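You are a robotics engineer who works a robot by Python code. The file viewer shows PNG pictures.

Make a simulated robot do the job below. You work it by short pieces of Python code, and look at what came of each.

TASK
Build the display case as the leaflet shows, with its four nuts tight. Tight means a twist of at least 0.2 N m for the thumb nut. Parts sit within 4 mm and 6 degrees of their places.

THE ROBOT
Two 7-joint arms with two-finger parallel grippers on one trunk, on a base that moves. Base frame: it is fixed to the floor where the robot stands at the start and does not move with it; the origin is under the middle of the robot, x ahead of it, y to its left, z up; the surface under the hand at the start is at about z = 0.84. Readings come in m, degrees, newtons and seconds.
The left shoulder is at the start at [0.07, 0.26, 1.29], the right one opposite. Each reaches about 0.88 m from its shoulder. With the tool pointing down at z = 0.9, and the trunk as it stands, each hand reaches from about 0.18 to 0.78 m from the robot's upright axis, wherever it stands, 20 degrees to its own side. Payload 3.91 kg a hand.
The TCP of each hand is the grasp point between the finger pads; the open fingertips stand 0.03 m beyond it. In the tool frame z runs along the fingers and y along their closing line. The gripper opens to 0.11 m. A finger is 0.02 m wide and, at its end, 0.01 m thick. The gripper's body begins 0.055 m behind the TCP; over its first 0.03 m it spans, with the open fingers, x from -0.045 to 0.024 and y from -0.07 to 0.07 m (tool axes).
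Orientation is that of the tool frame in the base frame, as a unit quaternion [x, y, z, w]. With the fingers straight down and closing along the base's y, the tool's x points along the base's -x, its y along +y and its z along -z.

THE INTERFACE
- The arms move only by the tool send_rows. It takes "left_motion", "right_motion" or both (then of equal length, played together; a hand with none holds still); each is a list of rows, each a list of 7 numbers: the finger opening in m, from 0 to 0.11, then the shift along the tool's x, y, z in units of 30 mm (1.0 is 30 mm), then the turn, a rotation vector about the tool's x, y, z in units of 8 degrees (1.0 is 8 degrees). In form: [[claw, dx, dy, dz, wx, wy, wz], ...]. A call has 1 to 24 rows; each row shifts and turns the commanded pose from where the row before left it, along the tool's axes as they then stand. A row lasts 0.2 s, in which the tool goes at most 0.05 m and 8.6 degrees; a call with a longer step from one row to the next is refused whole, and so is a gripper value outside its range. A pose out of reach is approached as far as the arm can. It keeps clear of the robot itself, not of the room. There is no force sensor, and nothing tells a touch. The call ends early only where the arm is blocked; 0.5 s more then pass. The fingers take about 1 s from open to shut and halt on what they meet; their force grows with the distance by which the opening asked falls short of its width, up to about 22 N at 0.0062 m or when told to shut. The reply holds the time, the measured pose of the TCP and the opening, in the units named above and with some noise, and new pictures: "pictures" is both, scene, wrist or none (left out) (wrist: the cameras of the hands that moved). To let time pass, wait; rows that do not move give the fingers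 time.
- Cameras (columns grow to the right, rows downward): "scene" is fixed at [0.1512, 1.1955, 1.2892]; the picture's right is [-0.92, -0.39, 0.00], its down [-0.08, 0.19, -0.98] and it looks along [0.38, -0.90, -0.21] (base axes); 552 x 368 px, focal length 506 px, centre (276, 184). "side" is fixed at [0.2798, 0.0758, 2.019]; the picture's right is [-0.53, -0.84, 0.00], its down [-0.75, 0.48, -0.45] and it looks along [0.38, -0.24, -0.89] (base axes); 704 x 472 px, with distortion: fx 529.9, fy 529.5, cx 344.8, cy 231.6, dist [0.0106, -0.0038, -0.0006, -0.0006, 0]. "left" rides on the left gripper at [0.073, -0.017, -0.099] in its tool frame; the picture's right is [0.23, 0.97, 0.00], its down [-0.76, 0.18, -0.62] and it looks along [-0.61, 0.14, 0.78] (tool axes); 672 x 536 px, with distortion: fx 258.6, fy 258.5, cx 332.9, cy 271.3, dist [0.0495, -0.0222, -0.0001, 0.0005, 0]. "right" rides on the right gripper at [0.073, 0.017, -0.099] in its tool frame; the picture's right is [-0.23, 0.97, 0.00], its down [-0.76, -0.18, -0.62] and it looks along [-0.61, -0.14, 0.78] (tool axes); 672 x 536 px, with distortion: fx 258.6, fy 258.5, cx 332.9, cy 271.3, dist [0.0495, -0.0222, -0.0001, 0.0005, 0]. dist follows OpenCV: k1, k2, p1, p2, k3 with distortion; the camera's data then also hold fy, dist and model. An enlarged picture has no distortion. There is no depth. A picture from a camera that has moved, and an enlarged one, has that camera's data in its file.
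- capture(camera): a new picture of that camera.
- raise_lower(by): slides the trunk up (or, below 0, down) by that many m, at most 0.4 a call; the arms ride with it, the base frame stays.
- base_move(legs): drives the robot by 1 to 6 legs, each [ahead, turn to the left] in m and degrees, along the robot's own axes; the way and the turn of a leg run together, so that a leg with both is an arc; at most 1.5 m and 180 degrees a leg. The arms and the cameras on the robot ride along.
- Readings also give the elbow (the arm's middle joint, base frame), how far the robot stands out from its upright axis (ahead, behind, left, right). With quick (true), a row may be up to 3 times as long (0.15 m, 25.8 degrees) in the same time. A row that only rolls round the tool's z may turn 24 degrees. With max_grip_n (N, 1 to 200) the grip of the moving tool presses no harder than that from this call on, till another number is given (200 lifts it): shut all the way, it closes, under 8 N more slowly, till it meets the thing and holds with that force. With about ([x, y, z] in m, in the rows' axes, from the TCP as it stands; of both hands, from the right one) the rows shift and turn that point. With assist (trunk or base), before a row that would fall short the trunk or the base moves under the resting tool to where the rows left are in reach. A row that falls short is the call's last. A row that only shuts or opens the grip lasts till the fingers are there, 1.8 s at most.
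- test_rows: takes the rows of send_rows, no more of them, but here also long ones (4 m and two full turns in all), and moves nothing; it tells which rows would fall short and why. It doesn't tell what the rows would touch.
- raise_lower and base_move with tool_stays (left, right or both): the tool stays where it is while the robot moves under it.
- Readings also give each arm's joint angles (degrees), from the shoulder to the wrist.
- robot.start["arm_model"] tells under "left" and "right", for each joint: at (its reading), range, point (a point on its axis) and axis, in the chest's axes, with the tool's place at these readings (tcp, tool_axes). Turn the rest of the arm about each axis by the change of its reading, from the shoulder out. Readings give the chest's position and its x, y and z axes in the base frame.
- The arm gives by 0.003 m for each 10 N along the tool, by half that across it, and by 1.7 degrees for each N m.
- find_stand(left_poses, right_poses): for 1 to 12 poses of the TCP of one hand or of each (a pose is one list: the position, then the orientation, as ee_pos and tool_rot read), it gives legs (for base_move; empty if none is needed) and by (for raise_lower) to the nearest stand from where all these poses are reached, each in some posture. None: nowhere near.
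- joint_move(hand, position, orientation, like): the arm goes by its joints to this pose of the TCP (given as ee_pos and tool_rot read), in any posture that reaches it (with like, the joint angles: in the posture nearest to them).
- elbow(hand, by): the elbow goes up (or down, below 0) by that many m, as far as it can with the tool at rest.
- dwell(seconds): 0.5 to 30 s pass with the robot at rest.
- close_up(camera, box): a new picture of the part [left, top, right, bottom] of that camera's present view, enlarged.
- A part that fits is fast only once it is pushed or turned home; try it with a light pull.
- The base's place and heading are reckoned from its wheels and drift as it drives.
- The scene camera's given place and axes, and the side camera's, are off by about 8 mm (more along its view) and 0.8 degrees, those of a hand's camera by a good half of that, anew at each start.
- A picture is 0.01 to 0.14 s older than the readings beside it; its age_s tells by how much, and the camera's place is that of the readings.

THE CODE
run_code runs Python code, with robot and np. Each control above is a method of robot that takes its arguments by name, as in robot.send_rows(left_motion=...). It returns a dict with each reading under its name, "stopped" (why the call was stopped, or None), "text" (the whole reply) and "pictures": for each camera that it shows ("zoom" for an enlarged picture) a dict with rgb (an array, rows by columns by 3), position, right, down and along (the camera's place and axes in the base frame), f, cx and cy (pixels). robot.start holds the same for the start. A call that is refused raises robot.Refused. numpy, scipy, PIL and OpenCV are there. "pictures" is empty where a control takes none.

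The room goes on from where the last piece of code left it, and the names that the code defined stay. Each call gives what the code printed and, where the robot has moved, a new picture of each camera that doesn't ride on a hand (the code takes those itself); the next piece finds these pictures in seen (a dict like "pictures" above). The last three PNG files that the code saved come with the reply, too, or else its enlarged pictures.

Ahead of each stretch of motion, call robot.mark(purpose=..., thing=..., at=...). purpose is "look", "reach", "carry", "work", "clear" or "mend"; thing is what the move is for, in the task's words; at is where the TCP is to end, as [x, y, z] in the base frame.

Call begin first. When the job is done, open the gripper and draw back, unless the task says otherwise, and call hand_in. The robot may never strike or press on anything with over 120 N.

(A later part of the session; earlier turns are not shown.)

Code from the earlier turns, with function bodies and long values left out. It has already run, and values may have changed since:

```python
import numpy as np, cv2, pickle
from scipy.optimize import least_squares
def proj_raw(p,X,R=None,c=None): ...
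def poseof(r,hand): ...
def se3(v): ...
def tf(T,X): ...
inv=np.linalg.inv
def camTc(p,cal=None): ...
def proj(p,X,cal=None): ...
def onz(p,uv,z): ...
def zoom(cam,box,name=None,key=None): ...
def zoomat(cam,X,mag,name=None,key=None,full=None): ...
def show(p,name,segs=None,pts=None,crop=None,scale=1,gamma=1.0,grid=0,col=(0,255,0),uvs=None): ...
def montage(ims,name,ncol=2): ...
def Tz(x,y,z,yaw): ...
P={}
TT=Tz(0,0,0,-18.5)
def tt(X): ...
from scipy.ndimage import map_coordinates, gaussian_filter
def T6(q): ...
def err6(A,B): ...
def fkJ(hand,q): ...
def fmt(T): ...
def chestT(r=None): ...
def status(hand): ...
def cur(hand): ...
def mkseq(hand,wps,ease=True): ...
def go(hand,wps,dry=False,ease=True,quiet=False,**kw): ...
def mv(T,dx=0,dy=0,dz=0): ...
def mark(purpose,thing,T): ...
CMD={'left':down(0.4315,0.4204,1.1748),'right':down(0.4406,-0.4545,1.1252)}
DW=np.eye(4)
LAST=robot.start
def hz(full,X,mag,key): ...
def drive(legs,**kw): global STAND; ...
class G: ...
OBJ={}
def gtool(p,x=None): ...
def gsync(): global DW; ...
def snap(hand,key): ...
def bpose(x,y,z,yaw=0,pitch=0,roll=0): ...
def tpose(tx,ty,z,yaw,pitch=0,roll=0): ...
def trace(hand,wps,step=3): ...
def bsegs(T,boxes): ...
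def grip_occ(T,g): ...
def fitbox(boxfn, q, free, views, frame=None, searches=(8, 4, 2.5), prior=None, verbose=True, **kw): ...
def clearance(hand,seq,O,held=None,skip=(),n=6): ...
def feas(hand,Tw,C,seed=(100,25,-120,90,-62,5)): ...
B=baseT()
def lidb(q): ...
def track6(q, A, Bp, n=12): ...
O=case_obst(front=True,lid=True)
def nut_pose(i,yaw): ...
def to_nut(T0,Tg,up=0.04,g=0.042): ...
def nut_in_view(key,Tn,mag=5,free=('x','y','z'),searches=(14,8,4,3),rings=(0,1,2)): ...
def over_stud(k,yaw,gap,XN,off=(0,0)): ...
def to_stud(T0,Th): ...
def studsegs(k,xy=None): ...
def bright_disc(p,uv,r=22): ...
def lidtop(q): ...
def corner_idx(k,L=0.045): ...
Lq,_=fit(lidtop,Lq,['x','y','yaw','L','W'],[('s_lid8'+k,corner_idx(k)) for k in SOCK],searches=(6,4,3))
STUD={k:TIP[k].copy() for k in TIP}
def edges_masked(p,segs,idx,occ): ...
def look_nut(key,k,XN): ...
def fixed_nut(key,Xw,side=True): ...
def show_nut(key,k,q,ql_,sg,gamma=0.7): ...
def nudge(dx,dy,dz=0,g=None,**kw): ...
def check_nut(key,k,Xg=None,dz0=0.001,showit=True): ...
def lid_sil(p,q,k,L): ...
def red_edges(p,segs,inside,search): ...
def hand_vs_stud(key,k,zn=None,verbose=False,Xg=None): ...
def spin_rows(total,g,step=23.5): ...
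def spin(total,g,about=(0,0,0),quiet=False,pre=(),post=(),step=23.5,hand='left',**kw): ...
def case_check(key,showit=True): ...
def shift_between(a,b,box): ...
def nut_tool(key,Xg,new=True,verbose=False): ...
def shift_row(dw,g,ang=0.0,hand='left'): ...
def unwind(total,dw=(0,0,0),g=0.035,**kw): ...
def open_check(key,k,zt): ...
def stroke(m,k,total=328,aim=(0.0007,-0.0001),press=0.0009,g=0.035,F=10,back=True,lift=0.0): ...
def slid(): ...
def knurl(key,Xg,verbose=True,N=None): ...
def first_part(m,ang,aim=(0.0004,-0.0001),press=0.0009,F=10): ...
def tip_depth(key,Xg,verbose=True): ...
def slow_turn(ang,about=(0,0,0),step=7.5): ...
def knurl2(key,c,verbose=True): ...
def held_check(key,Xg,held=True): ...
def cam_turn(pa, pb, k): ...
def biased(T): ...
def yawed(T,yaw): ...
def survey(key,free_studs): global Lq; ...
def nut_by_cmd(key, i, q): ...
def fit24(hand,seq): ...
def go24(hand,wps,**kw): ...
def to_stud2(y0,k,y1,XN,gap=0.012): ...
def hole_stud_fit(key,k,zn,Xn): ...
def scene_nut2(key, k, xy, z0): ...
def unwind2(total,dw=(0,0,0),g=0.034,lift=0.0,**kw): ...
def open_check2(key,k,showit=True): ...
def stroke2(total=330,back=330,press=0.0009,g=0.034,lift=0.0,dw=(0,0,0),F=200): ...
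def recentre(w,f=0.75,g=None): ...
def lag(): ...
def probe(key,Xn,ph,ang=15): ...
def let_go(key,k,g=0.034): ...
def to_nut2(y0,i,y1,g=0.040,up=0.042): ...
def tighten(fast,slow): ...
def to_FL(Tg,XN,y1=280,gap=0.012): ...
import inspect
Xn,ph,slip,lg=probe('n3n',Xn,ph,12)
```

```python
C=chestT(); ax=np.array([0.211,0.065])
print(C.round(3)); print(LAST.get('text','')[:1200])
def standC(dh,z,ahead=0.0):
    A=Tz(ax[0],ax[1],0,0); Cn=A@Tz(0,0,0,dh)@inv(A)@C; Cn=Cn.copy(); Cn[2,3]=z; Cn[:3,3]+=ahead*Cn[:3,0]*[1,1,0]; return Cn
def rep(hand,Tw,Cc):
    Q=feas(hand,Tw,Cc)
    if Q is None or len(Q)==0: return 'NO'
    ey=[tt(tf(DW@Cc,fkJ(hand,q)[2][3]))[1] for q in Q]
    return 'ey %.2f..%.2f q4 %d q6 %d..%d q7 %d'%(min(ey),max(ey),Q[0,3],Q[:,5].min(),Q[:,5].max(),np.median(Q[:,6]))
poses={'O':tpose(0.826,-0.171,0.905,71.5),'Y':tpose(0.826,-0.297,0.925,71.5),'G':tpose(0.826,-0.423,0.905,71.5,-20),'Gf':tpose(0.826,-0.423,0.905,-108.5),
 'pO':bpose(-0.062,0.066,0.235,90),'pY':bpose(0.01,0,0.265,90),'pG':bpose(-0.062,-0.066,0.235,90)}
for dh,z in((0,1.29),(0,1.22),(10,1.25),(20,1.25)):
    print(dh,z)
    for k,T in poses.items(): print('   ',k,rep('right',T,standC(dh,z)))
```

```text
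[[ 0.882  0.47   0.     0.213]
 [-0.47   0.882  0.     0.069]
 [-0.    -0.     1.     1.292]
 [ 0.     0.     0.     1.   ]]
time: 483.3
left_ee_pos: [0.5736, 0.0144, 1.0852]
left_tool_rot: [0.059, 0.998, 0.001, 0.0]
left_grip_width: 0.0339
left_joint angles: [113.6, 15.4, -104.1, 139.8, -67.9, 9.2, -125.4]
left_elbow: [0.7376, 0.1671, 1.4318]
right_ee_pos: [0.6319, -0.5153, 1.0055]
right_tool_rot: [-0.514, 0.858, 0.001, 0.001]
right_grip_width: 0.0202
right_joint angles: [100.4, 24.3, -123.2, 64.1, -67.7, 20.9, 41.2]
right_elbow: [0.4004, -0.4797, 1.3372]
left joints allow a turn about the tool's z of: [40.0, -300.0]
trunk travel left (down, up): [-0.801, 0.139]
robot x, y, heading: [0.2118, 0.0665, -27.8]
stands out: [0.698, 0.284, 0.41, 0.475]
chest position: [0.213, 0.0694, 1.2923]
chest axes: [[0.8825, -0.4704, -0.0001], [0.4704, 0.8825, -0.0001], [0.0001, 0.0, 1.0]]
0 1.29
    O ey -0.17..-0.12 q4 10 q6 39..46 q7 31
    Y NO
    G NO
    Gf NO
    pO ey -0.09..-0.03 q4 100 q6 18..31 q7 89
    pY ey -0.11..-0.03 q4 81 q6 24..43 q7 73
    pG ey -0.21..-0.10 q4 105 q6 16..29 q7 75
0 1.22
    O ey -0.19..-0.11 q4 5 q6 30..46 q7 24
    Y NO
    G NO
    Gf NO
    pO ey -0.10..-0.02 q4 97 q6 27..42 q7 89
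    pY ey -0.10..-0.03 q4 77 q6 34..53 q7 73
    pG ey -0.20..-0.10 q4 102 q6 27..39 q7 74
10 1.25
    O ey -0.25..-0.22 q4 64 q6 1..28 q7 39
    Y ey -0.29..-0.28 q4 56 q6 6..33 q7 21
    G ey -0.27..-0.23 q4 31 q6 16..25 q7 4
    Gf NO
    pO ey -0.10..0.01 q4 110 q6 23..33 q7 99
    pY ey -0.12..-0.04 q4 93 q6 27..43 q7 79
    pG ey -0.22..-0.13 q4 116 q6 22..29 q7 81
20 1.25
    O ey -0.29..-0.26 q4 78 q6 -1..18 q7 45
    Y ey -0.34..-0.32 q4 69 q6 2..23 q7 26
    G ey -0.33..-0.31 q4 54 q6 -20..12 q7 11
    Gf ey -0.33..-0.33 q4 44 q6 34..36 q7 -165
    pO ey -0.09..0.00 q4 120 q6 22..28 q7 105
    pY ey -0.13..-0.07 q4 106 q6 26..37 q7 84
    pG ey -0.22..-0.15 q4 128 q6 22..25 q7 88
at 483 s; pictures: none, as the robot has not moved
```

```python
O['nutFL']=(B@Tz(*STUD['FL'],0.1725,0),(0,0,0),(0.0123,0.0123,0.0076)) if True else None
print(O['nutBR'])
T0=cur('left'); Tp=tpose(0.64,0.40,1.135,0)
wl=[dict(T=mv(T0,dz=0.05),v=0.014,b=0.015),dict(T=Tp,v=0.04,g=0.05)]
seq=mkseq('left',wl); print(len(seq)); clearance('left',seq,O); trace('left',wl)
for dh in(14,17,20,23):
    Cc=standC(dh,1.292); print(dh,'park',rep('right',cur('right'),Cc))
    for k,T in poses.items():
        if k!='Gf': print('   ',k,rep('right',T,Cc))
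```

```text
(array([[ 0.9994, -0.0354,  0.    ,  0.6561],
       [ 0.0354,  0.9994,  0.    , -0.1093],
       [ 0.    ,  0.    ,  1.    ,  0.8853],
       [ 0.    ,  0.    ,  0.    ,  1.    ]]), (0.08, -0.125, 0.172), (0.0115, 0.0115, 0.008))
13
closest: [('tip-1', 'nutFL', 1, 0), ('tip-1', 'hold1', 4, 0), ('tip1', 'nutFL', 5, 0), ('tip-1', 'lid', 12, 0), ('tip1', 'lid', 12, 0), ('tip-1', 'studFL', 12, 0)]
0 [0.539 0.196 1.096] [-7. -0.  0.] [ 115.   16. -103.  140.  -68.   11. -126.] [0.64  0.395 1.443] 0.0
3 [0.541 0.201 1.133] [-7. -0.  0.] [ 120.   19. -101.  140.  -68.   18. -127.] [0.625 0.414 1.472] 0.0
6 [0.574 0.266 1.135] [-4. -0.  0.] [ 121.   32. -104.  141.  -71.   19. -137.] [0.611 0.496 1.46 ] 0.0
9 [0.621 0.361 1.135] [-1. -0.  0.] [ 123.   48. -110.  135.  -78.   19. -158.] [0.57  0.593 1.433] 0.0
12 [0.64  0.4   1.135] [ 0. -0. -0.] [ 124.   53. -112.  130.  -81.   18. -168.] [0.551 0.621 1.422] 0.0
14 park ey -0.38..-0.35 q4 86 q6 4..18 q7 47
    O ey -0.26..-0.23 q4 67 q6 -9..23 q7 38
    Y ey -0.31..-0.29 q4 59 q6 -4..28 q7 21
    G ey -0.29..-0.27 q4 38 q6 -39..19 q7 -4
    pO ey -0.09..0.02 q4 115 q6 16..24 q7 101
    pY ey -0.13..-0.05 q4 100 q6 21..34 q7 82
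    pG ey -0.22..-0.13 q4 123 q6 15..21 q7 84
17 park ey -0.39..-0.36 q4 89 q6 4..16 q7 48
    O ey -0.27..-0.24 q4 71 q6 -7..21 q7 41
    Y ey -0.32..-0.30 q4 62 q6 -5..25 q7 22
    G ey -0.31..-0.29 q4 45 q6 -38..16 q7 1
    pO ey -0.08..0.01 q4 118 q6 15..23 q7 103
    pY ey -0.13..-0.06 q4 104 q6 20..32 q7 83
    pG ey -0.22..-0.14 q4 126 q6 16..19 q7 86
20 park ey -0.39..-0.37 q4 91 q6 3..13 q7 48
    O ey -0.28..-0.25 q4 74 q6 -9..17 q7 41
    Y ey -0.33..-0.31 q4 66 q6 -5..23 q7 23
    G ey -0.32..-0.30 q4 50 q6 -35..13 q7 6
    pO ey -0.08..0.01 q4 121 q6 16..21 q7 106
    pY ey -0.13..-0.06 q4 108 q6 20..31 q7 85
    pG ey -0.22..-0.14 q4 129 q6 16..17 q7 88
23 park ey -0.39..-0.38 q4 93 q6 3..12 q7 48
    O ey -0.29..-0.25 q4 78 q6 -9..15 q7 43
    Y ey -0.34..-0.32 q4 70 q6 -4..21 q7 25
    G ey -0.33..-0.31 q4 54 q6 -33..11 q7 8
    pO ey -0.08..0.00 q4 125 q6 16..19 q7 108
    pY ey -0.13..-0.07 q4 115 q6 20..29 q7 87
    pG ey -0.21..-0.14 q4 131 q6 16..16 q7 90
at 483 s; pictures: none, as the robot has not moved
```

```python
O['nutFL']=(O['nutBR'][0],(-0.08,0.125,0.172),(0.0115,0.0115,0.008))
Tp=tpose(0.63,0.38,1.135,25)
wl=[dict(T=mv(T0,dz=0.05),v=0.014,b=0.015),dict(T=Tp,v=0.04,g=0.05)]
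mark('clear','thumb nut',Tp)
go('left',wl)
snap('right','r_pre'); 
keep=CMD['right'].copy(); e0=err6(poseof(LAST,'right'),keep)
mark('reach','orange sign (CHICKEN)',cur('right'))
drive([[0,20]],tool_stays='right')
CMD['right']=keep
status('left'); status('right'); print('before',(e0[:3]*1e3).round(1))
```

```text
t=486.3 left at [0.7161 0.1569 1.1332] ypr [25.21 -0.3   0.29] | off cmd mm [-1.9 -3.5 -1.8] deg [-0.39  0.15  0.21] grip 0.0494
   q [128.8, 49.0, -119.3, 133.2, -73.8, 18.7, -136.0] elbow(t) [0.554 0.603 1.446] chest z 1.2905
time: 490.1
left_ee_pos: [0.6528, 0.3309, 1.133]
left_tool_rot: [-0.389, 0.921, -0.001, 0.002]
left_grip_width: 0.0494
left_joint angles: [128.1, 48.9, -118.7, 133.2, -74.2, 18.2, -135.8]
left_elbow: [0.5731, 0.5514, 1.4464]
right_ee_pos: [0.6327, -0.5114, 1.003]
right_tool_rot: [-0.519, 0.855, 0.001, 0.001]
right_grip_width: 0.0202
right_joint angles: [107.1, 60.5, -123.0, 89.7, -72.0, 8.5, 47.9]
right_elbow: [0.4089, -0.5404, 1.3361]
trunk travel left (down, up): [-0.802, 0.138]
robot x, y, heading: [0.2157, 0.0719, -7.9]
stands out: [0.555, 0.284, 0.604, 0.653]
chest position: [0.2143, 0.0685, 1.2917]
chest axes: [[0.9909, -0.1346, -0.0002], [0.1346, 0.9909, 0.0002], [0.0002, -0.0003, 1.0]]
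t=490.1 left at [0.6524 0.3275 1.133 ] ypr [45.57  0.17  0.19] | off cmd mm [-2.8 -2.9 -2. ] deg [-0.02 -0.26  0.26] grip 0.0494
   q [128.1, 48.9, -118.7, 133.2, -74.2, 18.2, -135.8] elbow(t) [0.37  0.702 1.446] chest z 1.2917
t=490.1 right at [ 0.629  -0.5147  1.003 ] ypr [62.29  0.16 -0.04] | off cmd mm [ 1.  -0.4 -0.4] deg [ 0.15 -0.06  0.57] grip 0.0202
   q [107.1, 60.5, -123.0, 89.7, -72.0, 8.5, 47.9] elbow(t) [ 0.556 -0.386  1.336] chest z 1.2917
before [ 0.4 -4.3  2.2]
at 490 s; pictures: scene, side
```

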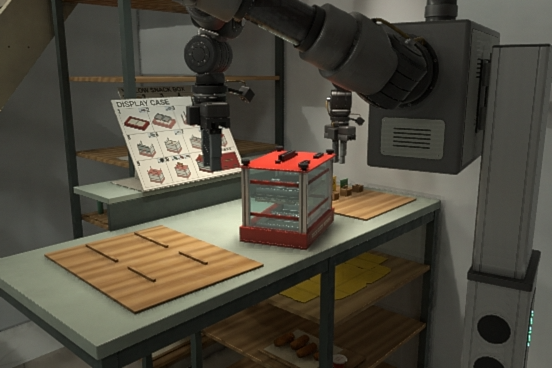

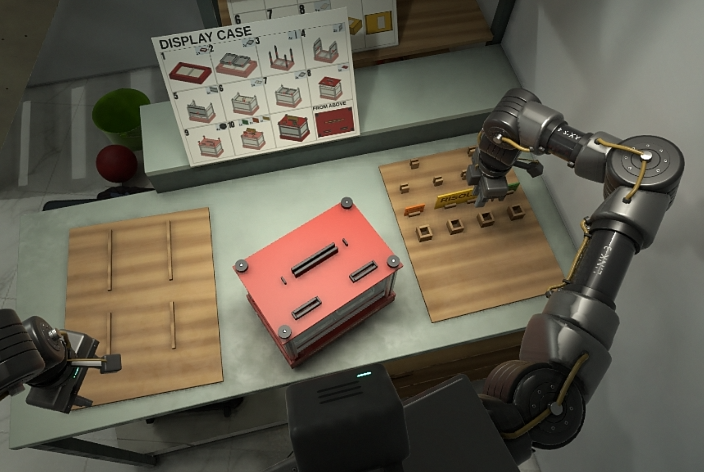

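```python
import subprocess,re,glob
src={f:open(f).read() for f in sorted(glob.glob('/workdir/lib*.py'))}
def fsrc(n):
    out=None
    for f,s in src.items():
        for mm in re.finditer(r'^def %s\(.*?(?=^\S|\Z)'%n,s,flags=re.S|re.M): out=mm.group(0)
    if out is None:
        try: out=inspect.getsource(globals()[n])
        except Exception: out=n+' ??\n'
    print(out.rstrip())
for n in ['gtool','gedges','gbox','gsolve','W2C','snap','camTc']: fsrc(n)
```

```text
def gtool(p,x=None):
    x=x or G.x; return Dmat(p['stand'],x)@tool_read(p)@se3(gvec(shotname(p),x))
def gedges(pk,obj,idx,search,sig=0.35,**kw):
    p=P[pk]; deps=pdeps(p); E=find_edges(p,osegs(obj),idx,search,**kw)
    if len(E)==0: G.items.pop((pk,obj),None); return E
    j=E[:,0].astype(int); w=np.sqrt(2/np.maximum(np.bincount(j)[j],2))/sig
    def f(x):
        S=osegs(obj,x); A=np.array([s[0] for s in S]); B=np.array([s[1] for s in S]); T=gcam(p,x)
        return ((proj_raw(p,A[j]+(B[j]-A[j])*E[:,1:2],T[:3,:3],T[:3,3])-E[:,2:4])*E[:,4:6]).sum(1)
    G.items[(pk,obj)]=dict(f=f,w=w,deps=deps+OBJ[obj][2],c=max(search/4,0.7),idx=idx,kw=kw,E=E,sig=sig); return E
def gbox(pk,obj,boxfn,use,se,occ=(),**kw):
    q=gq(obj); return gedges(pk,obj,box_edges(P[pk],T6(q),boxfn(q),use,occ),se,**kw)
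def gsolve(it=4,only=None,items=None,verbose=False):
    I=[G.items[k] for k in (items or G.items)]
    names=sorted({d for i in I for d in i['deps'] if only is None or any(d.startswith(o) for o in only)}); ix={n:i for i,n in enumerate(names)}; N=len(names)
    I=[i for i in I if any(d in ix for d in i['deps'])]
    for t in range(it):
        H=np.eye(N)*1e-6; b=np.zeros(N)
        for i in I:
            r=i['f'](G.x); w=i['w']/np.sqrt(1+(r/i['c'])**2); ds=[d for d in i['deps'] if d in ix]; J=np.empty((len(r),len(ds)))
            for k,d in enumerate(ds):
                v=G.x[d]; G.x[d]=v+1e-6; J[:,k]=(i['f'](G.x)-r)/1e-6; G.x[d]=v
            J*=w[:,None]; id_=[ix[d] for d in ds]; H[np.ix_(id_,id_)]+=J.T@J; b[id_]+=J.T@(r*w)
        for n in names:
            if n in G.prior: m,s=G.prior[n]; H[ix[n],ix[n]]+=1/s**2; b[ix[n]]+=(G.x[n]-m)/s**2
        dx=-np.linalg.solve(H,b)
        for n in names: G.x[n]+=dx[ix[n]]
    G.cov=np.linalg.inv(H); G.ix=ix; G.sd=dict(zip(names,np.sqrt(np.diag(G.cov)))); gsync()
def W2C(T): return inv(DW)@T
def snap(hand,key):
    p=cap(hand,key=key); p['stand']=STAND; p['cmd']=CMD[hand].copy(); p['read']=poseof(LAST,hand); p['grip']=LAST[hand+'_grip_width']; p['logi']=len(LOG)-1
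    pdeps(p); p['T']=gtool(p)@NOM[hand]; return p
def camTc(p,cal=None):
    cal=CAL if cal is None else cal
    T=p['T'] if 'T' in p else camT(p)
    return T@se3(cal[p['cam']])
at 490 s; pictures: none, as the robot has not moved
```

```python
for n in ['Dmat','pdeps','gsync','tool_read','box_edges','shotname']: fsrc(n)
print({k:round(v,4) for k,v in G.x.items() if k.startswith('D')})
print({k:v for k,v in G.prior.items() if k.startswith('D')})
print(list(OBJ.keys()))
print([k for k in G.items if 'r_sg' in k[0] or 'r_park' in k[0]])
p=snap('right','r_s5')
show(p,'a.png',scale=1.5,gamma=0.8)
None
```

```text
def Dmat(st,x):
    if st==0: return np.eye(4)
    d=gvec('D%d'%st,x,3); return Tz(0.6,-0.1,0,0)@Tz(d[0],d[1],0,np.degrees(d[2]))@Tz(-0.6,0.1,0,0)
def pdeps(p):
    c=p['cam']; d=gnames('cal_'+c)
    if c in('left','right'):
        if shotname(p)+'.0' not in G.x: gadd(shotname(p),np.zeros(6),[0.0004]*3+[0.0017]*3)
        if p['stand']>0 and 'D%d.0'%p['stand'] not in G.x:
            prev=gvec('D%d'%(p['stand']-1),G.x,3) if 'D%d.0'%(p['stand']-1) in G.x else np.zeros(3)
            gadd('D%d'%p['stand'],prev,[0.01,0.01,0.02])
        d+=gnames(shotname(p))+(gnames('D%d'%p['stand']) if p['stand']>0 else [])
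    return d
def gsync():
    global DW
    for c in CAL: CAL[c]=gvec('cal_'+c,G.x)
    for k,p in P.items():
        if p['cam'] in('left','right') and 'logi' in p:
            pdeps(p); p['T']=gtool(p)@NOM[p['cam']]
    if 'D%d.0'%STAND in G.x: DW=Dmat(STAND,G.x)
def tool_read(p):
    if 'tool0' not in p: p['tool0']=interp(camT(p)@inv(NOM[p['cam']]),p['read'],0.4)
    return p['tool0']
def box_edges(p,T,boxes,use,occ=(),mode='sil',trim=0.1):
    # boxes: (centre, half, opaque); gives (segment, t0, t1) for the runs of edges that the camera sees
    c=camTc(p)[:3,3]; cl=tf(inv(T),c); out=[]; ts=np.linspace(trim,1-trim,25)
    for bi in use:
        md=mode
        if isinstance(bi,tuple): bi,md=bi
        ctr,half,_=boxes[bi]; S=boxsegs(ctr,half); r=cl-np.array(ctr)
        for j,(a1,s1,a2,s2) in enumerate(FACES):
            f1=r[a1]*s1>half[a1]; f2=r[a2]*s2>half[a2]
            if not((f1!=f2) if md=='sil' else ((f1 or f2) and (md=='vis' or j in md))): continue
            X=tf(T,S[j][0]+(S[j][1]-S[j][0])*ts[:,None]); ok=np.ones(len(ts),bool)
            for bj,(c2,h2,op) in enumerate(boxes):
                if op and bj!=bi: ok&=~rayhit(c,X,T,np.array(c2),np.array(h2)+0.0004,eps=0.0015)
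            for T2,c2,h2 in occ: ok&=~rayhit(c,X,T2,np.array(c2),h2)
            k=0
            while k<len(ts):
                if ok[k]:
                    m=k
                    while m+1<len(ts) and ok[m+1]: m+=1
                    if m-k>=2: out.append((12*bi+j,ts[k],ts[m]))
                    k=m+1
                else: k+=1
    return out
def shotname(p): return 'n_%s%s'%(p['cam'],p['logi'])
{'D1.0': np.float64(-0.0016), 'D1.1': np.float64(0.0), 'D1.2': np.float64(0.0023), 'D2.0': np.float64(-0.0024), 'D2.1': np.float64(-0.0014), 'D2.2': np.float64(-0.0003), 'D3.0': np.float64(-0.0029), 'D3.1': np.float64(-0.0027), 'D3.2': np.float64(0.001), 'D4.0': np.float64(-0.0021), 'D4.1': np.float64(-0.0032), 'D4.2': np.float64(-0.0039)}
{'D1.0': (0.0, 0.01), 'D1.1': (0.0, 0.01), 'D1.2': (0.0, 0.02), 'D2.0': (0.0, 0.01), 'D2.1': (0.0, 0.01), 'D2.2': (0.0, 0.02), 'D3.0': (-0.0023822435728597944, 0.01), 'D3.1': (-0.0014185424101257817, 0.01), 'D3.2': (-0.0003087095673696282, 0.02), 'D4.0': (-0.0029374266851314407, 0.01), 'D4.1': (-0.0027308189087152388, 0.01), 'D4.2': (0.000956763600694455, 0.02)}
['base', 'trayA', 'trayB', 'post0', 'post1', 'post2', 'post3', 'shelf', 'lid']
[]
at 490 s; pictures: a.png
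```

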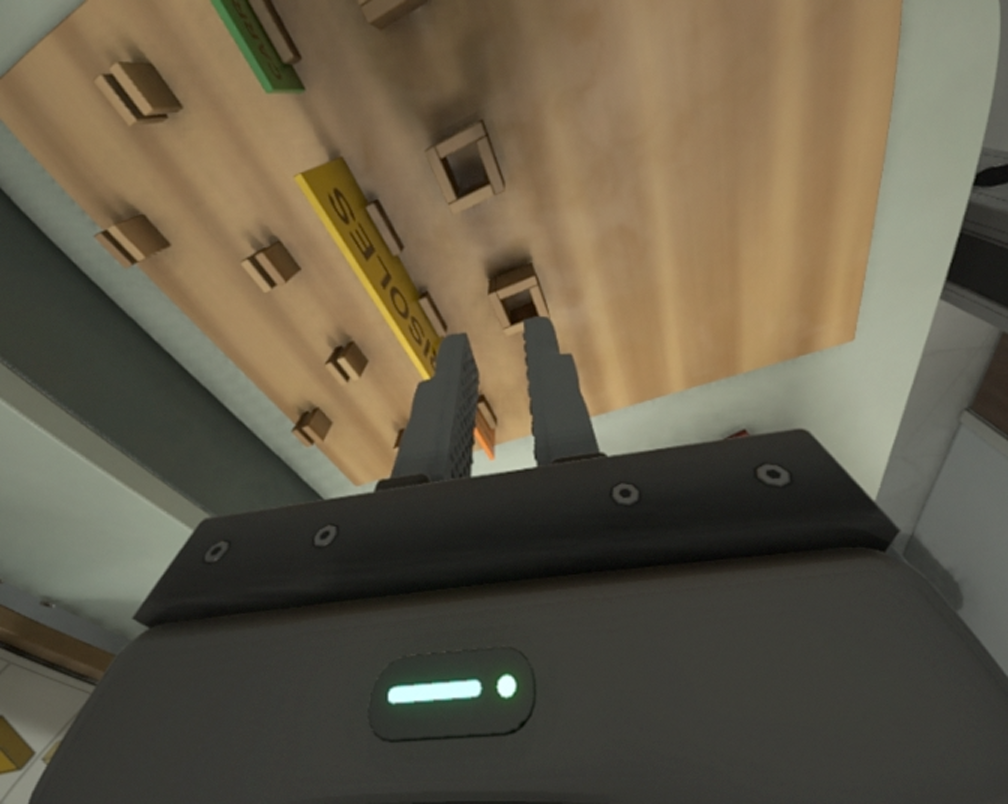

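```python
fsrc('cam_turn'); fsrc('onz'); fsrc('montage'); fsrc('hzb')
pa,pb=P['r_pre'],P['r_s5']
ga=cv2.cvtColor(np.asarray(pa['rgb']),cv2.COLOR_RGB2GRAY); gb=cv2.cvtColor(np.asarray(pb['rgb']),cv2.COLOR_RGB2GRAY)
mask=np.zeros_like(ga); mask[5:270,5:590]=255; mask[205:,255:405]=0
f0=cv2.goodFeaturesToTrack(ga,150,0.01,6,mask=mask); f1,st,_=cv2.calcOpticalFlowPyrLK(ga,gb,f0,None,winSize=(15,15),maxLevel=3)
ok=st[:,0]==1; u0=f0[ok,0]; u1=f1[ok,0]
X0=onz(pa,u0,0.856); 
def res(x):
    T=camTc(pb); Dl=Tz(0.63,-0.51,1.0,0)@se3(x)@Tz(-0.63,0.51,-1.0,0); Tn=Dl@T
    return np.r_[(proj_raw(pb,X0,Tn[:3,:3],Tn[:3,3])-u1).ravel(),x[3:5]/0.003*0.3]
s=least_squares(res,np.zeros(6),loss='cauchy',f_scale=0.4,x_scale=1e-3); print(len(u0),(s.x[:3]*1e3).round(2),np.degrees(s.x[3:]).round(2),np.median(np.abs(s.fun)))
a=zoomat('side',tf(TT,[0.826,-0.171,0.87]),6,key='sd_or'); b=zoomat('side',tf(TT,[0.826,-0.297,0.87]),5,key='sd_ye'); c=zoomat('scene',tf(TT,[0.826,-0.3,0.87]),8,key='sc_sg')
z=hz(pb,tf(TT,[0.826,-0.3,0.88]),2,'r_s5y')
montage([show(a,None),show(b,None),show(c,None,gamma=0.7),show(z,None,gamma=0.8)],'a.png')
```

```text
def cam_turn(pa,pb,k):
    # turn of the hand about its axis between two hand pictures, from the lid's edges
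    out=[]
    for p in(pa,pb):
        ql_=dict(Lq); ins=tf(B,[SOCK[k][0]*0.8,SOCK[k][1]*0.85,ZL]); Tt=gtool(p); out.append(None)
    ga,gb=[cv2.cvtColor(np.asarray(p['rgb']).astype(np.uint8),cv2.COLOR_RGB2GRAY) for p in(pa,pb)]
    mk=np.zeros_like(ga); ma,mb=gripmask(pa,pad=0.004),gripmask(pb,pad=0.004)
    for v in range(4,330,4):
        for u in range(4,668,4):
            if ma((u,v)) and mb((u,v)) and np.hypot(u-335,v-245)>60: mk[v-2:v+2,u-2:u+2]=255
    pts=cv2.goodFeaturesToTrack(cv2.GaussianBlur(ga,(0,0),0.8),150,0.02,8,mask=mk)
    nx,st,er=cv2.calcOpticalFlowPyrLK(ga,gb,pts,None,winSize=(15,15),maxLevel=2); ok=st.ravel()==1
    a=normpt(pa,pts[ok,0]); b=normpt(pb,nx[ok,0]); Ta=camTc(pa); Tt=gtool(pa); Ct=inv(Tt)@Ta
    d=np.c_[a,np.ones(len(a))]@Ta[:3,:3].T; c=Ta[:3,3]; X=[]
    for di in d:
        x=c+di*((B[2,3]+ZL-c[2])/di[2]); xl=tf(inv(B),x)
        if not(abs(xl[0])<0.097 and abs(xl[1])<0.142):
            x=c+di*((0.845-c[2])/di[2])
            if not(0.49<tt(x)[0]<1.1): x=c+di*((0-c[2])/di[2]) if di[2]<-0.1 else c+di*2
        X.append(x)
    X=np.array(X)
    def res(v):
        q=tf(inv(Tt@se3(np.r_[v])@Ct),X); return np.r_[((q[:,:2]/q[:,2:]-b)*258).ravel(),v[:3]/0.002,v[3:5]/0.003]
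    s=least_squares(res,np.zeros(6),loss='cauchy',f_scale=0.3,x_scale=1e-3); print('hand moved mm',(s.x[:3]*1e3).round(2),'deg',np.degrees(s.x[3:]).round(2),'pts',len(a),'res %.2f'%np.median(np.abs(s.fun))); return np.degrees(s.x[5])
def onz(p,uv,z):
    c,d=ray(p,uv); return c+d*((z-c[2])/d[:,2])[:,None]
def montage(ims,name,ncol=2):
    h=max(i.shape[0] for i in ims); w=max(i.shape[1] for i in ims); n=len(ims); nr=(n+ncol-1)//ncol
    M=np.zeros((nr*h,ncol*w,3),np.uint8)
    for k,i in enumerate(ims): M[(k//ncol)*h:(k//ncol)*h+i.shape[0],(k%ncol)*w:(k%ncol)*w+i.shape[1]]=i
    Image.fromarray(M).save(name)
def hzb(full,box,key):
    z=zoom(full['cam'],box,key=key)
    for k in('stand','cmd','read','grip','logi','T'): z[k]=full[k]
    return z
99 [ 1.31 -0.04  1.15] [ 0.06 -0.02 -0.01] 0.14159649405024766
at 490 s; pictures: a.png
```

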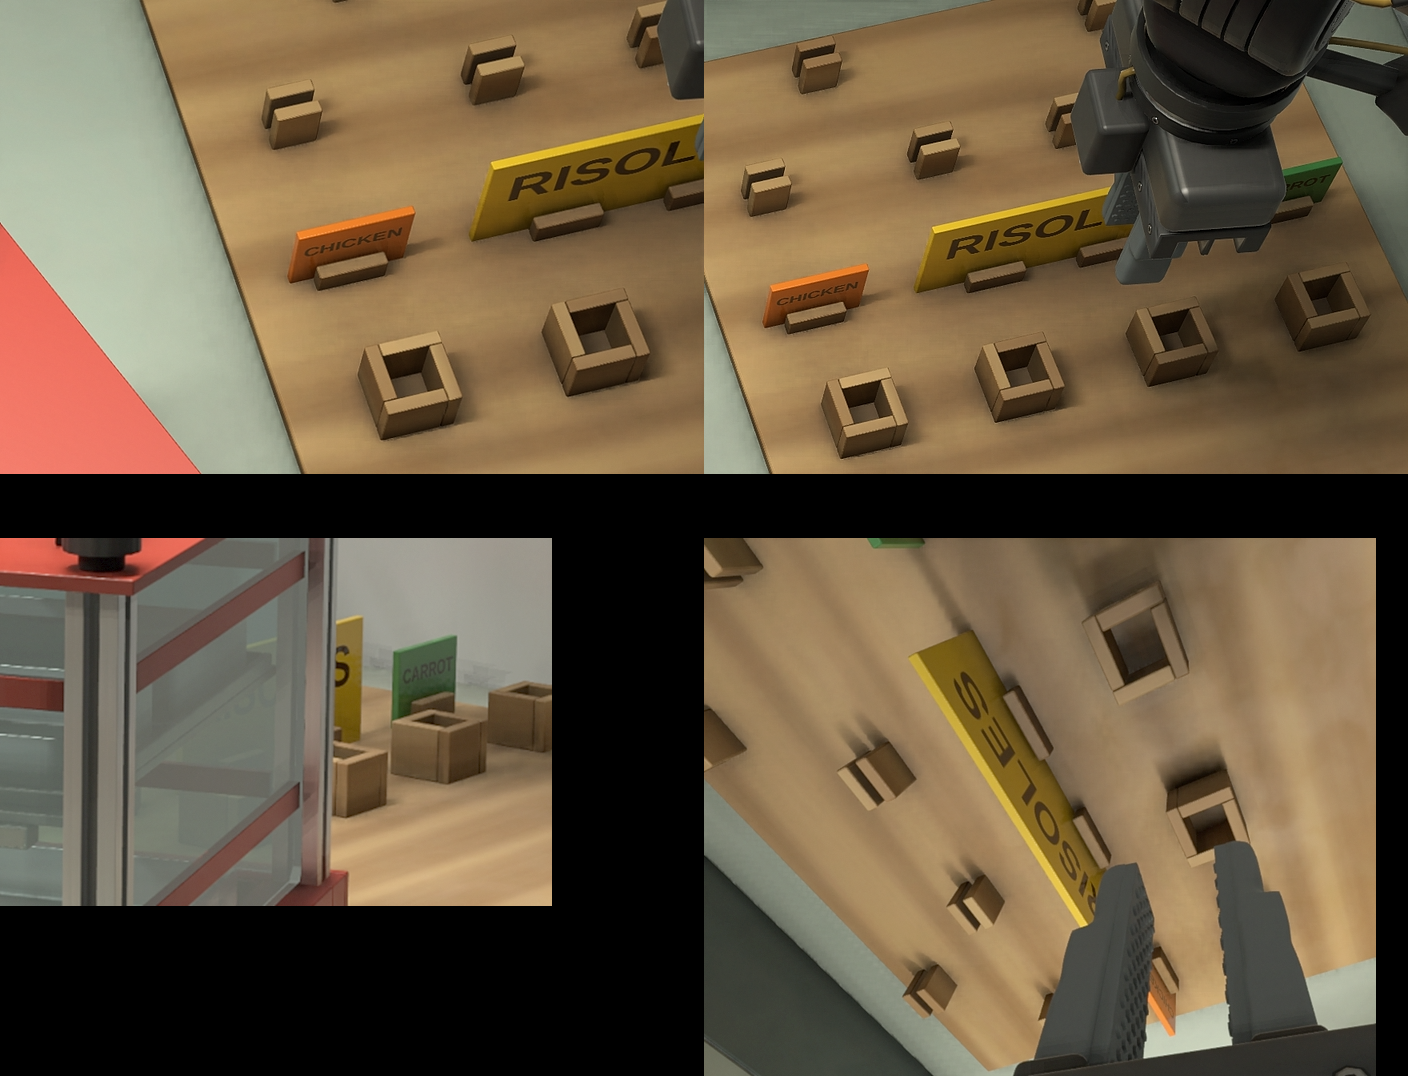

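```python
G.x['D5.0']=G.x['D4.0']+0.001; G.x['D5.1']=G.x['D4.1']; G.x['D5.2']=G.x['D4.2']; gsync()
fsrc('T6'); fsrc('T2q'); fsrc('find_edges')
def sign_boxes(q): return [((0,0,q['H']/2),(q['t']/2,q['L']/2,q['H']/2),True)]
SG={'O':dict(t=0.003,L=0.05,H=0.04,x=0.826,y=-0.171,z=0.848,rx=0,ry=0,yaw=0),'Y':dict(t=0.003,L=0.14,H=0.06,x=0.826,y=-0.297,z=0.848,rx=0,ry=-4,yaw=0),'G':dict(t=0.003,L=0.05,H=0.04,x=0.826,y=-0.423,z=0.848,rx=0,ry=0,yaw=0)}
S=sum([bsegs(TT@T6(q),sign_boxes(q)) for q in SG.values()],[])
zg=hz(pb,tf(TT,[0.826,-0.423,0.87]),3,'r_s5g')
montage([show(P[k],None,segs=S,gamma=0.8) for k in('sd_or','sd_ye','sc_sg','r_s5y','r_s5g','r_sg2z')],'a.png',3)
```

```text
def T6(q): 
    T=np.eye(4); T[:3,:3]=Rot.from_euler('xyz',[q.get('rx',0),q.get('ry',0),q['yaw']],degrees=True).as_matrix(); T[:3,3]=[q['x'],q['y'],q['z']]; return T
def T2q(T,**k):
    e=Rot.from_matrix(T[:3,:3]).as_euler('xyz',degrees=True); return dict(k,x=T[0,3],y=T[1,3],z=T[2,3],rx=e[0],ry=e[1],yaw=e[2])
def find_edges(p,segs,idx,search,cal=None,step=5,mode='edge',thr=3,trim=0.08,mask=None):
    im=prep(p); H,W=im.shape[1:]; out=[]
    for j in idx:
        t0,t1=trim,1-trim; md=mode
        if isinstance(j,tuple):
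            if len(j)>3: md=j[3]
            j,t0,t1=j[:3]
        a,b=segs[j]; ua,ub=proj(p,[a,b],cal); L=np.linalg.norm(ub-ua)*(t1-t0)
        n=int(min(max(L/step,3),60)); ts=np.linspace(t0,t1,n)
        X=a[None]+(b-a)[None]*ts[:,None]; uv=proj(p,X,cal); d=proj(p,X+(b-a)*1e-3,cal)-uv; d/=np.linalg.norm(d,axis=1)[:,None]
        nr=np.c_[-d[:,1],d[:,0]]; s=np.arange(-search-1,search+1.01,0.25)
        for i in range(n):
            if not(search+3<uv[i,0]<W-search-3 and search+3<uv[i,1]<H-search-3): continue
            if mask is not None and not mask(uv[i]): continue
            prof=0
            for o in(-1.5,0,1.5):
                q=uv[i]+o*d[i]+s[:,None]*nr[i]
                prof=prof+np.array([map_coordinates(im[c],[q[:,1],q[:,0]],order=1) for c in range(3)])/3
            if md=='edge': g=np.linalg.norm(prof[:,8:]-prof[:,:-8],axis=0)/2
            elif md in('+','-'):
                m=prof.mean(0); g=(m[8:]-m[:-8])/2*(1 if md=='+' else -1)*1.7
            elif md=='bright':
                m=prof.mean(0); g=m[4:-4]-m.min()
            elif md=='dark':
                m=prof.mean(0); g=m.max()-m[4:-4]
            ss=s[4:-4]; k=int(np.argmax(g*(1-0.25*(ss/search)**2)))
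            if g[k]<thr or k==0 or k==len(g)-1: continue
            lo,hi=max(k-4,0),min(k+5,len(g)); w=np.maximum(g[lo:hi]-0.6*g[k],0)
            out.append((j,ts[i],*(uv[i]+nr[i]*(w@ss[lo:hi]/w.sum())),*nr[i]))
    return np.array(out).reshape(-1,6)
at 490 s; pictures: none, as the robot has not moved
```

View /workdir/a.png

```text
The path /workdir/a.png does not exist. Please provide a valid path.
```

```python
import os; print(os.getcwd(), os.path.exists('a.png'))
montage([show(P[k],None,segs=S,gamma=0.8) for k in('sd_or','sc_sg','r_s5y','r_s5g')],'a.png')
```

```text
/workdir/runs/start0 True
at 490 s; pictures: a.png
```

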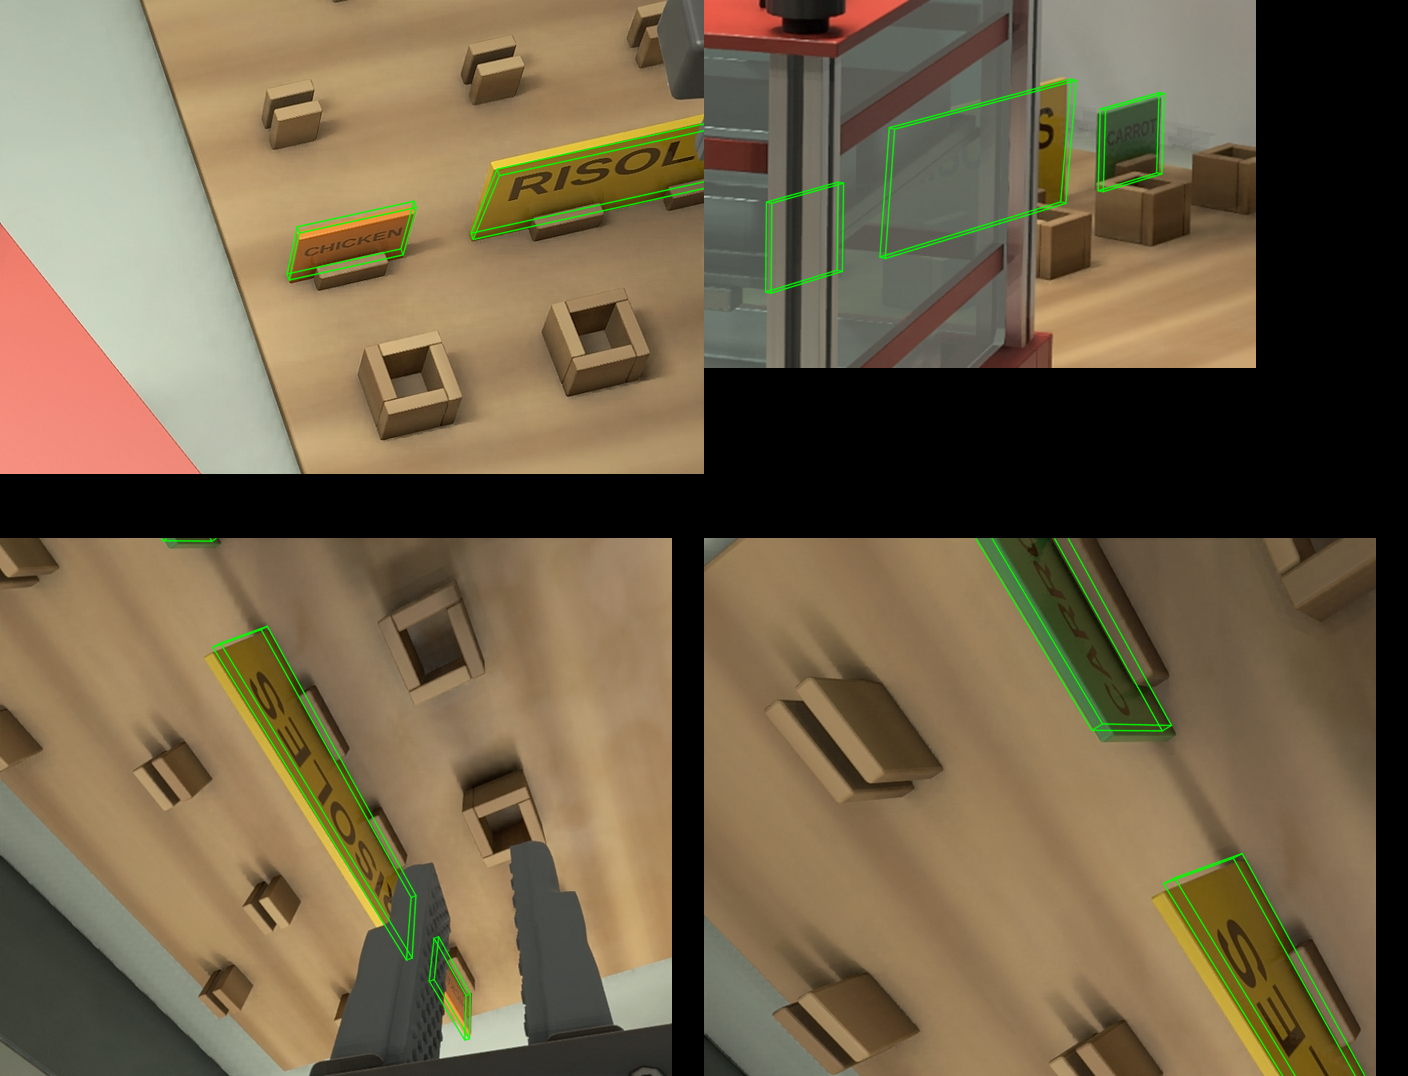

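```python
SG['Y']['ry']=-0.5
def hocc(k):
    p=P[k]; return grip_occ(gtool(p),p['grip'])
def wood(ty,half=0.015): return [(TT,(0.826+s*0.005,ty,0.853),(0.0036,half+0.001,0.0075)) for s in(1,-1)]
Tr=gtool(pb); hand_side=[(Tr,(-0.01,0,-0.1),(0.05,0.078,0.06)),(Tr,(0,0,-0.01),(0.014,0.035,0.045))]
case_occ=[(B,(0,0,0.06),(0.1,0.145,0.125))]
wY=wood(-0.297+0.029)+wood(-0.297-0.029)
qY,_=fitbox(sign_boxes,SG['Y'],['x','y','ry','yaw','L','H','t'],[('sd_or',(0,),wY+hand_side),('sd_ye',(0,),wY+hand_side),('sc_sg',(0,),case_occ+[(TT,(0.76,-0.3,0.86),(0.025,0.2,0.02))]),('r_s5y',(0,),hocc('r_s5y')+wY),('r_s5g',(0,),hocc('r_s5y')+wY)],frame=TT,searches=(9,5,3),prior={'t':0.0003})
SG['G']['y']=-0.421
qG,_=fitbox(sign_boxes,SG['G'],['x','y','ry','yaw','L','H','t'],[('sd_ye',(0,),wood(-0.423)+hand_side),('sc_sg',(0,),case_occ+[(TT,(0.76,-0.3,0.86),(0.025,0.2,0.02))]),('r_s5g',(0,),wood(-0.423)),('r_s5',(0,),wood(-0.423))],frame=TT,searches=(7,4,3),prior={'t':0.0003,'yaw':1.0})
SG['O'].update(H=qG['H'],L=qG['L'],t=qG['t'])
qO,_=fitbox(sign_boxes,SG['O'],['x','y','ry','yaw','L','H'],[('sd_or',(0,),wood(-0.171)),('r_s5y',(0,),hocc('r_s5y')+wood(-0.171))],frame=TT,searches=(7,4,3),prior={'H':0.001,'yaw':1.0})
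S=sum([bsegs(TT@T6(q_),sign_boxes(q_)) for q_ in(qO,qY,qG)],[])
montage([show(P[k],None,segs=S,gamma=0.8) for k in('sd_or','sc_sg','r_s5y','r_s5g')],'a.png')
```

```text
{'x': 0.8242, 'y': -0.296, 'ry': 0.3693, 'yaw': 0.3848, 'L': 0.1396, 'H': 0.0582, 't': 0.0002}
   [('sd_or', 35, 0.07), ('sd_ye', 29, 0.09), ('sc_sg', 0, None), ('r_s5y', 69, 0.05), ('r_s5g', 46, 0.05)]
{'x': 0.8261, 'y': -0.4211, 'ry': 1.1972, 'yaw': 0.3169, 'L': 0.0505, 'H': 0.0373, 't': 0.003}
   [('sd_ye', 0, None), ('sc_sg', 26, 0.36), ('r_s5g', 60, 0.04), ('r_s5', 20, 0.05)]
{'x': 0.8246, 'y': -0.1708, 'ry': 1.0929, 'yaw': 0.3092, 'L': 0.0498, 'H': 0.0375}
   [('sd_or', 40, 0.05), ('r_s5y', 4, 0.25)]
at 490 s; pictures: a.png
```

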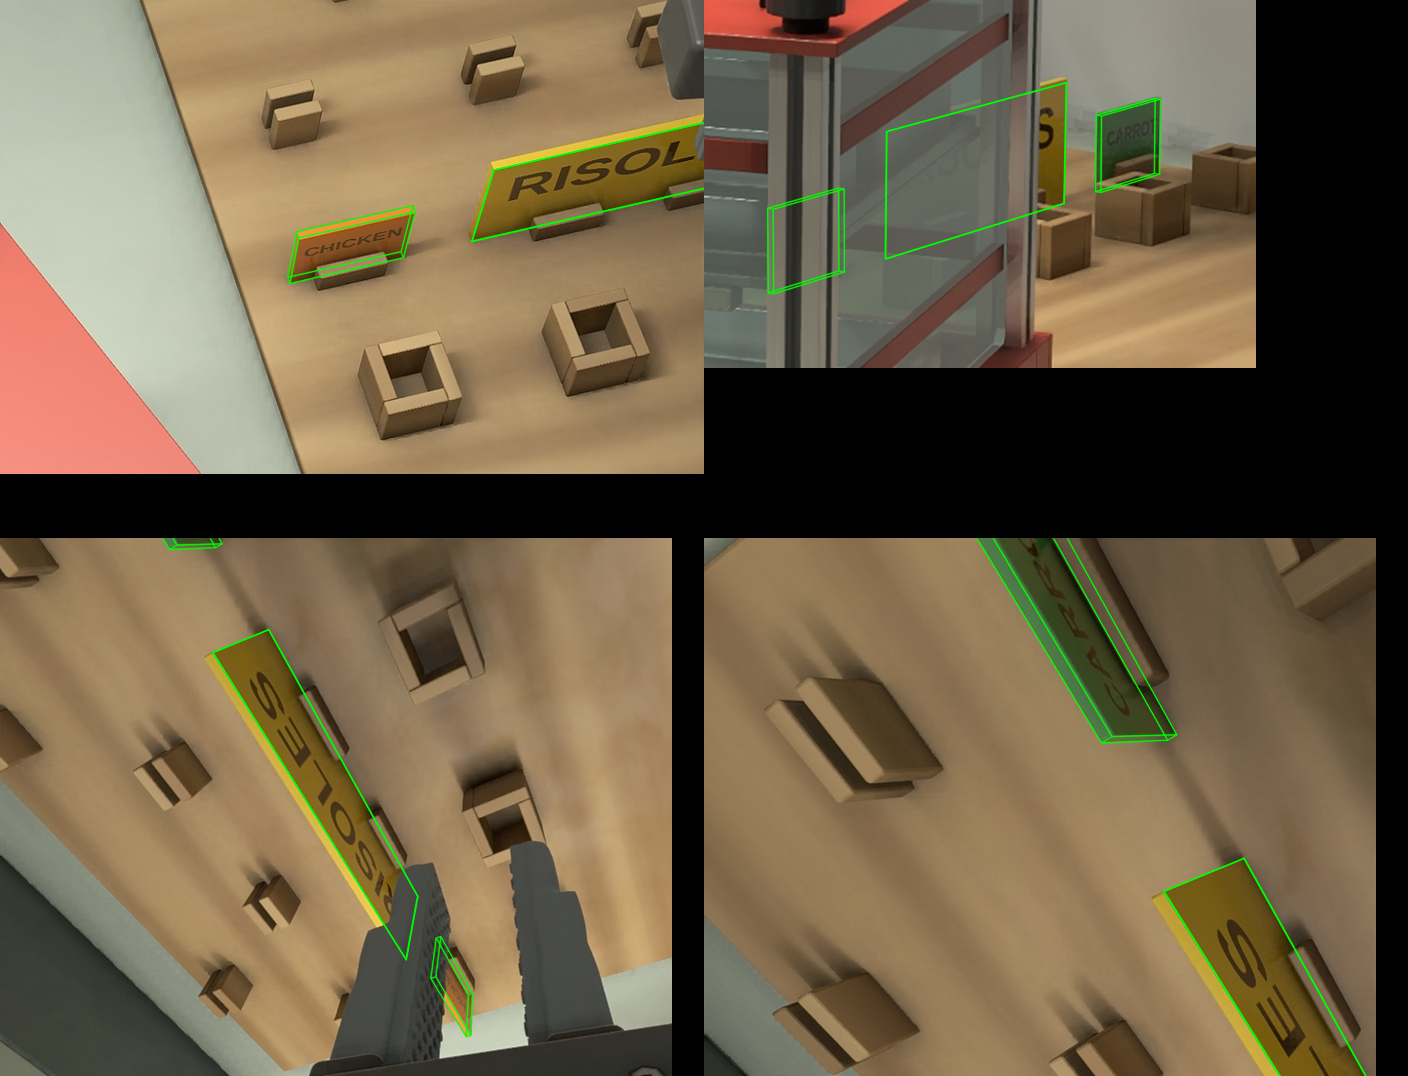

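```python
qY.update(t=0.003,x=0.8257); 
LT=B@T6(Lq)
a=zoomat('side',tf(LT,[-0.062,0.066,0.01]),8,key='sd_hL'); b=zoomat('side',tf(LT,[-0.062,-0.066,0.01]),8,key='sd_hR'); c=zoomat('side',tf(LT,[0.01,0,0.015]),6,key='sd_rail')
d=zoom('side',[305,95,365,140])
montage([show(a,None),show(b,None),show(c,None),show(d,None)],'a.png')
```

```text
at 490 s; pictures: a.png
```

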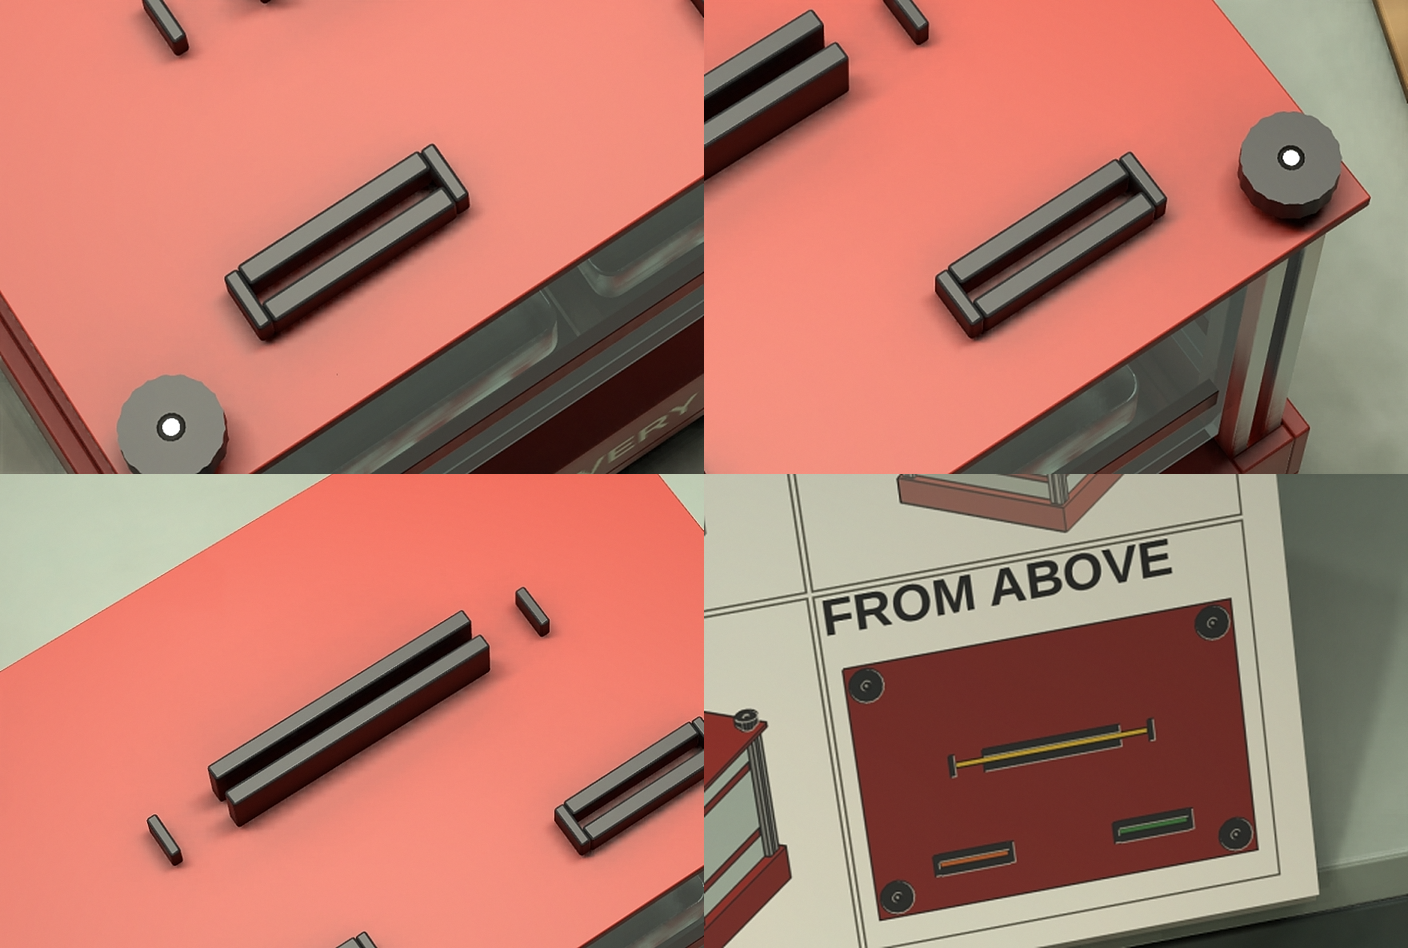

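```python
def rectify(p,T,xs,ys,z):
    X=np.array([[x,y,z] for x in xs for y in ys]); uv=proj(p,tf(T,X)); im=np.asarray(p['rgb']).astype(float)
    return np.stack([map_coordinates(im[:,:,c],[uv[:,1],uv[:,0]],order=1) for c in range(3)],1).reshape(len(xs),len(ys),3)
out=[]
for k,cx,cy,z,hl in(('sd_hL',-0.062,0.066,0.010,0.036),('sd_hR',-0.062,-0.066,0.010,0.036),('sd_rail',0.0102,0,0.0195,0.036)):
    xs=cx+np.arange(0.014,-0.01401,-0.0001); ys=cy+np.arange(hl,-hl-1e-6,-0.0001); R_=rectify(P[k],LT,xs,ys,z); im=R_.astype(np.uint8).copy()
    for i in range(0,len(xs),10): im[i,:(14 if i%50==40 else 6)]=(0,255,0)
    for j in range(0,len(ys),10): im[:(14 if j%50==10 else 6),j]=(0,255,0)
    out.append(im); pr=R_[:,200:520,1].mean(1); g=np.abs(np.gradient(gaussian_filter(pr,1.0)))
    print(k,[(round((xs[i]-cx)*1e3,1),round(float(np.gradient(gaussian_filter(pr,1.0))[i]),1)) for i in range(2,len(g)-2) if g[i]>2 and g[i]>=g[i-1] and g[i]>g[i+1]])
    pr=R_[130:150,:,1].mean(0); dg=np.gradient(gaussian_filter(pr,1.0)); g=np.abs(dg)
    print('   y',[(round((ys[i]-cy)*1e3,1),round(float(dg[i]),1)) for i in range(2,len(g)-2) if g[i]>2 and g[i]>=g[i-1] and g[i]>g[i+1]])
montage(out,'a.png',1)
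```

```text
sd_hL [(np.float64(8.6), 2.3), (np.float64(8.1), -22.8), (np.float64(7.5), 21.0), (np.float64(3.1), -21.2), (np.float64(2.5), -5.7), (np.float64(-0.6), 3.5), (np.float64(-1.6), 4.9), (np.float64(-2.8), -7.2), (np.float64(-3.3), 19.9), (np.float64(-7.7), -21.2), (np.float64(-8.3), -5.3), (np.float64(-11.3), 2.8), (np.float64(-12.3), 5.0)]
   y [(np.float64(31.0), -17.3), (np.float64(30.5), 4.1), (np.float64(29.8), 5.4), (np.float64(29.2), 19.0), (np.float64(26.9), -21.6), (np.float64(26.1), -8.9), (np.float64(-25.2), 6.6), (np.float64(-25.8), 20.1), (np.float64(-28.2), -21.9), (np.float64(-28.8), 22.9)]
sd_hR [(np.float64(8.4), 2.4), (np.float64(7.9), -19.3), (np.float64(7.4), 17.9), (np.float64(3.0), -17.8), (np.float64(2.3), -5.9), (np.float64(-0.7), 9.0), (np.float64(-1.8), 3.9), (np.float64(-2.9), -9.2), (np.float64(-3.4), 16.9), (np.float64(-7.8), -17.8), (np.float64(-8.5), -5.3), (np.float64(-11.4), 7.9), (np.float64(-12.5), 4.2)]
   y [(np.float64(32.0), -16.1), (np.float64(31.5), 2.2), (np.float64(29.8), 5.7), (np.float64(29.2), 18.6), (np.float64(28.7), -2.2), (np.float64(26.8), -18.5), (np.float64(26.1), -8.7), (np.float64(-25.2), 5.9), (np.float64(-25.9), 18.6), (np.float64(-26.3), -3.8), (np.float64(-28.3), -18.4), (np.float64(-28.9), 19.3), (np.float64(-29.3), -2.0)]
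sd_rail [(np.float64(8.6), 2.8), (np.float64(8.1), -17.1), (np.float64(7.5), 16.3), (np.float64(3.7), 2.7), (np.float64(3.1), -16.5), (np.float64(2.4), -6.5), (np.float64(-2.7), 10.3), (np.float64(-3.3), 14.2), (np.float64(-7.1), 2.5), (np.float64(-7.7), -16.6)]
   y []
at 490 s; pictures: a.png
```

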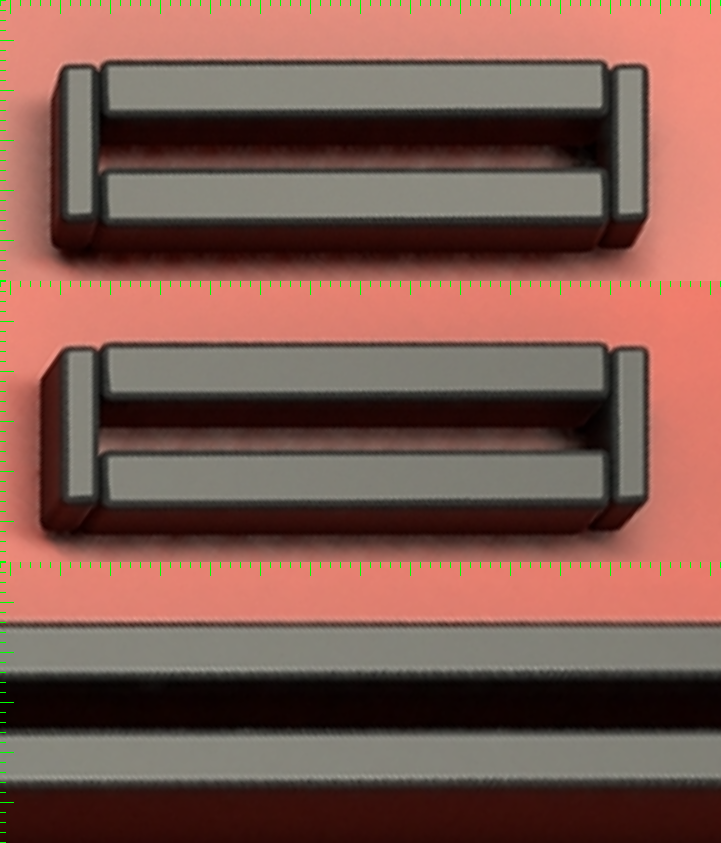

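```python
a=zoom('side',[222,108,276,156]); b=zoom('side',[266,102,320,150]); c=zoom('side',[255,34,309,82]); d=zoom('side',[298,28,352,76])
montage([show(x,None) for x in(a,b,c,d)],'a.png')
```

```text
at 490 s; pictures: a.png
```

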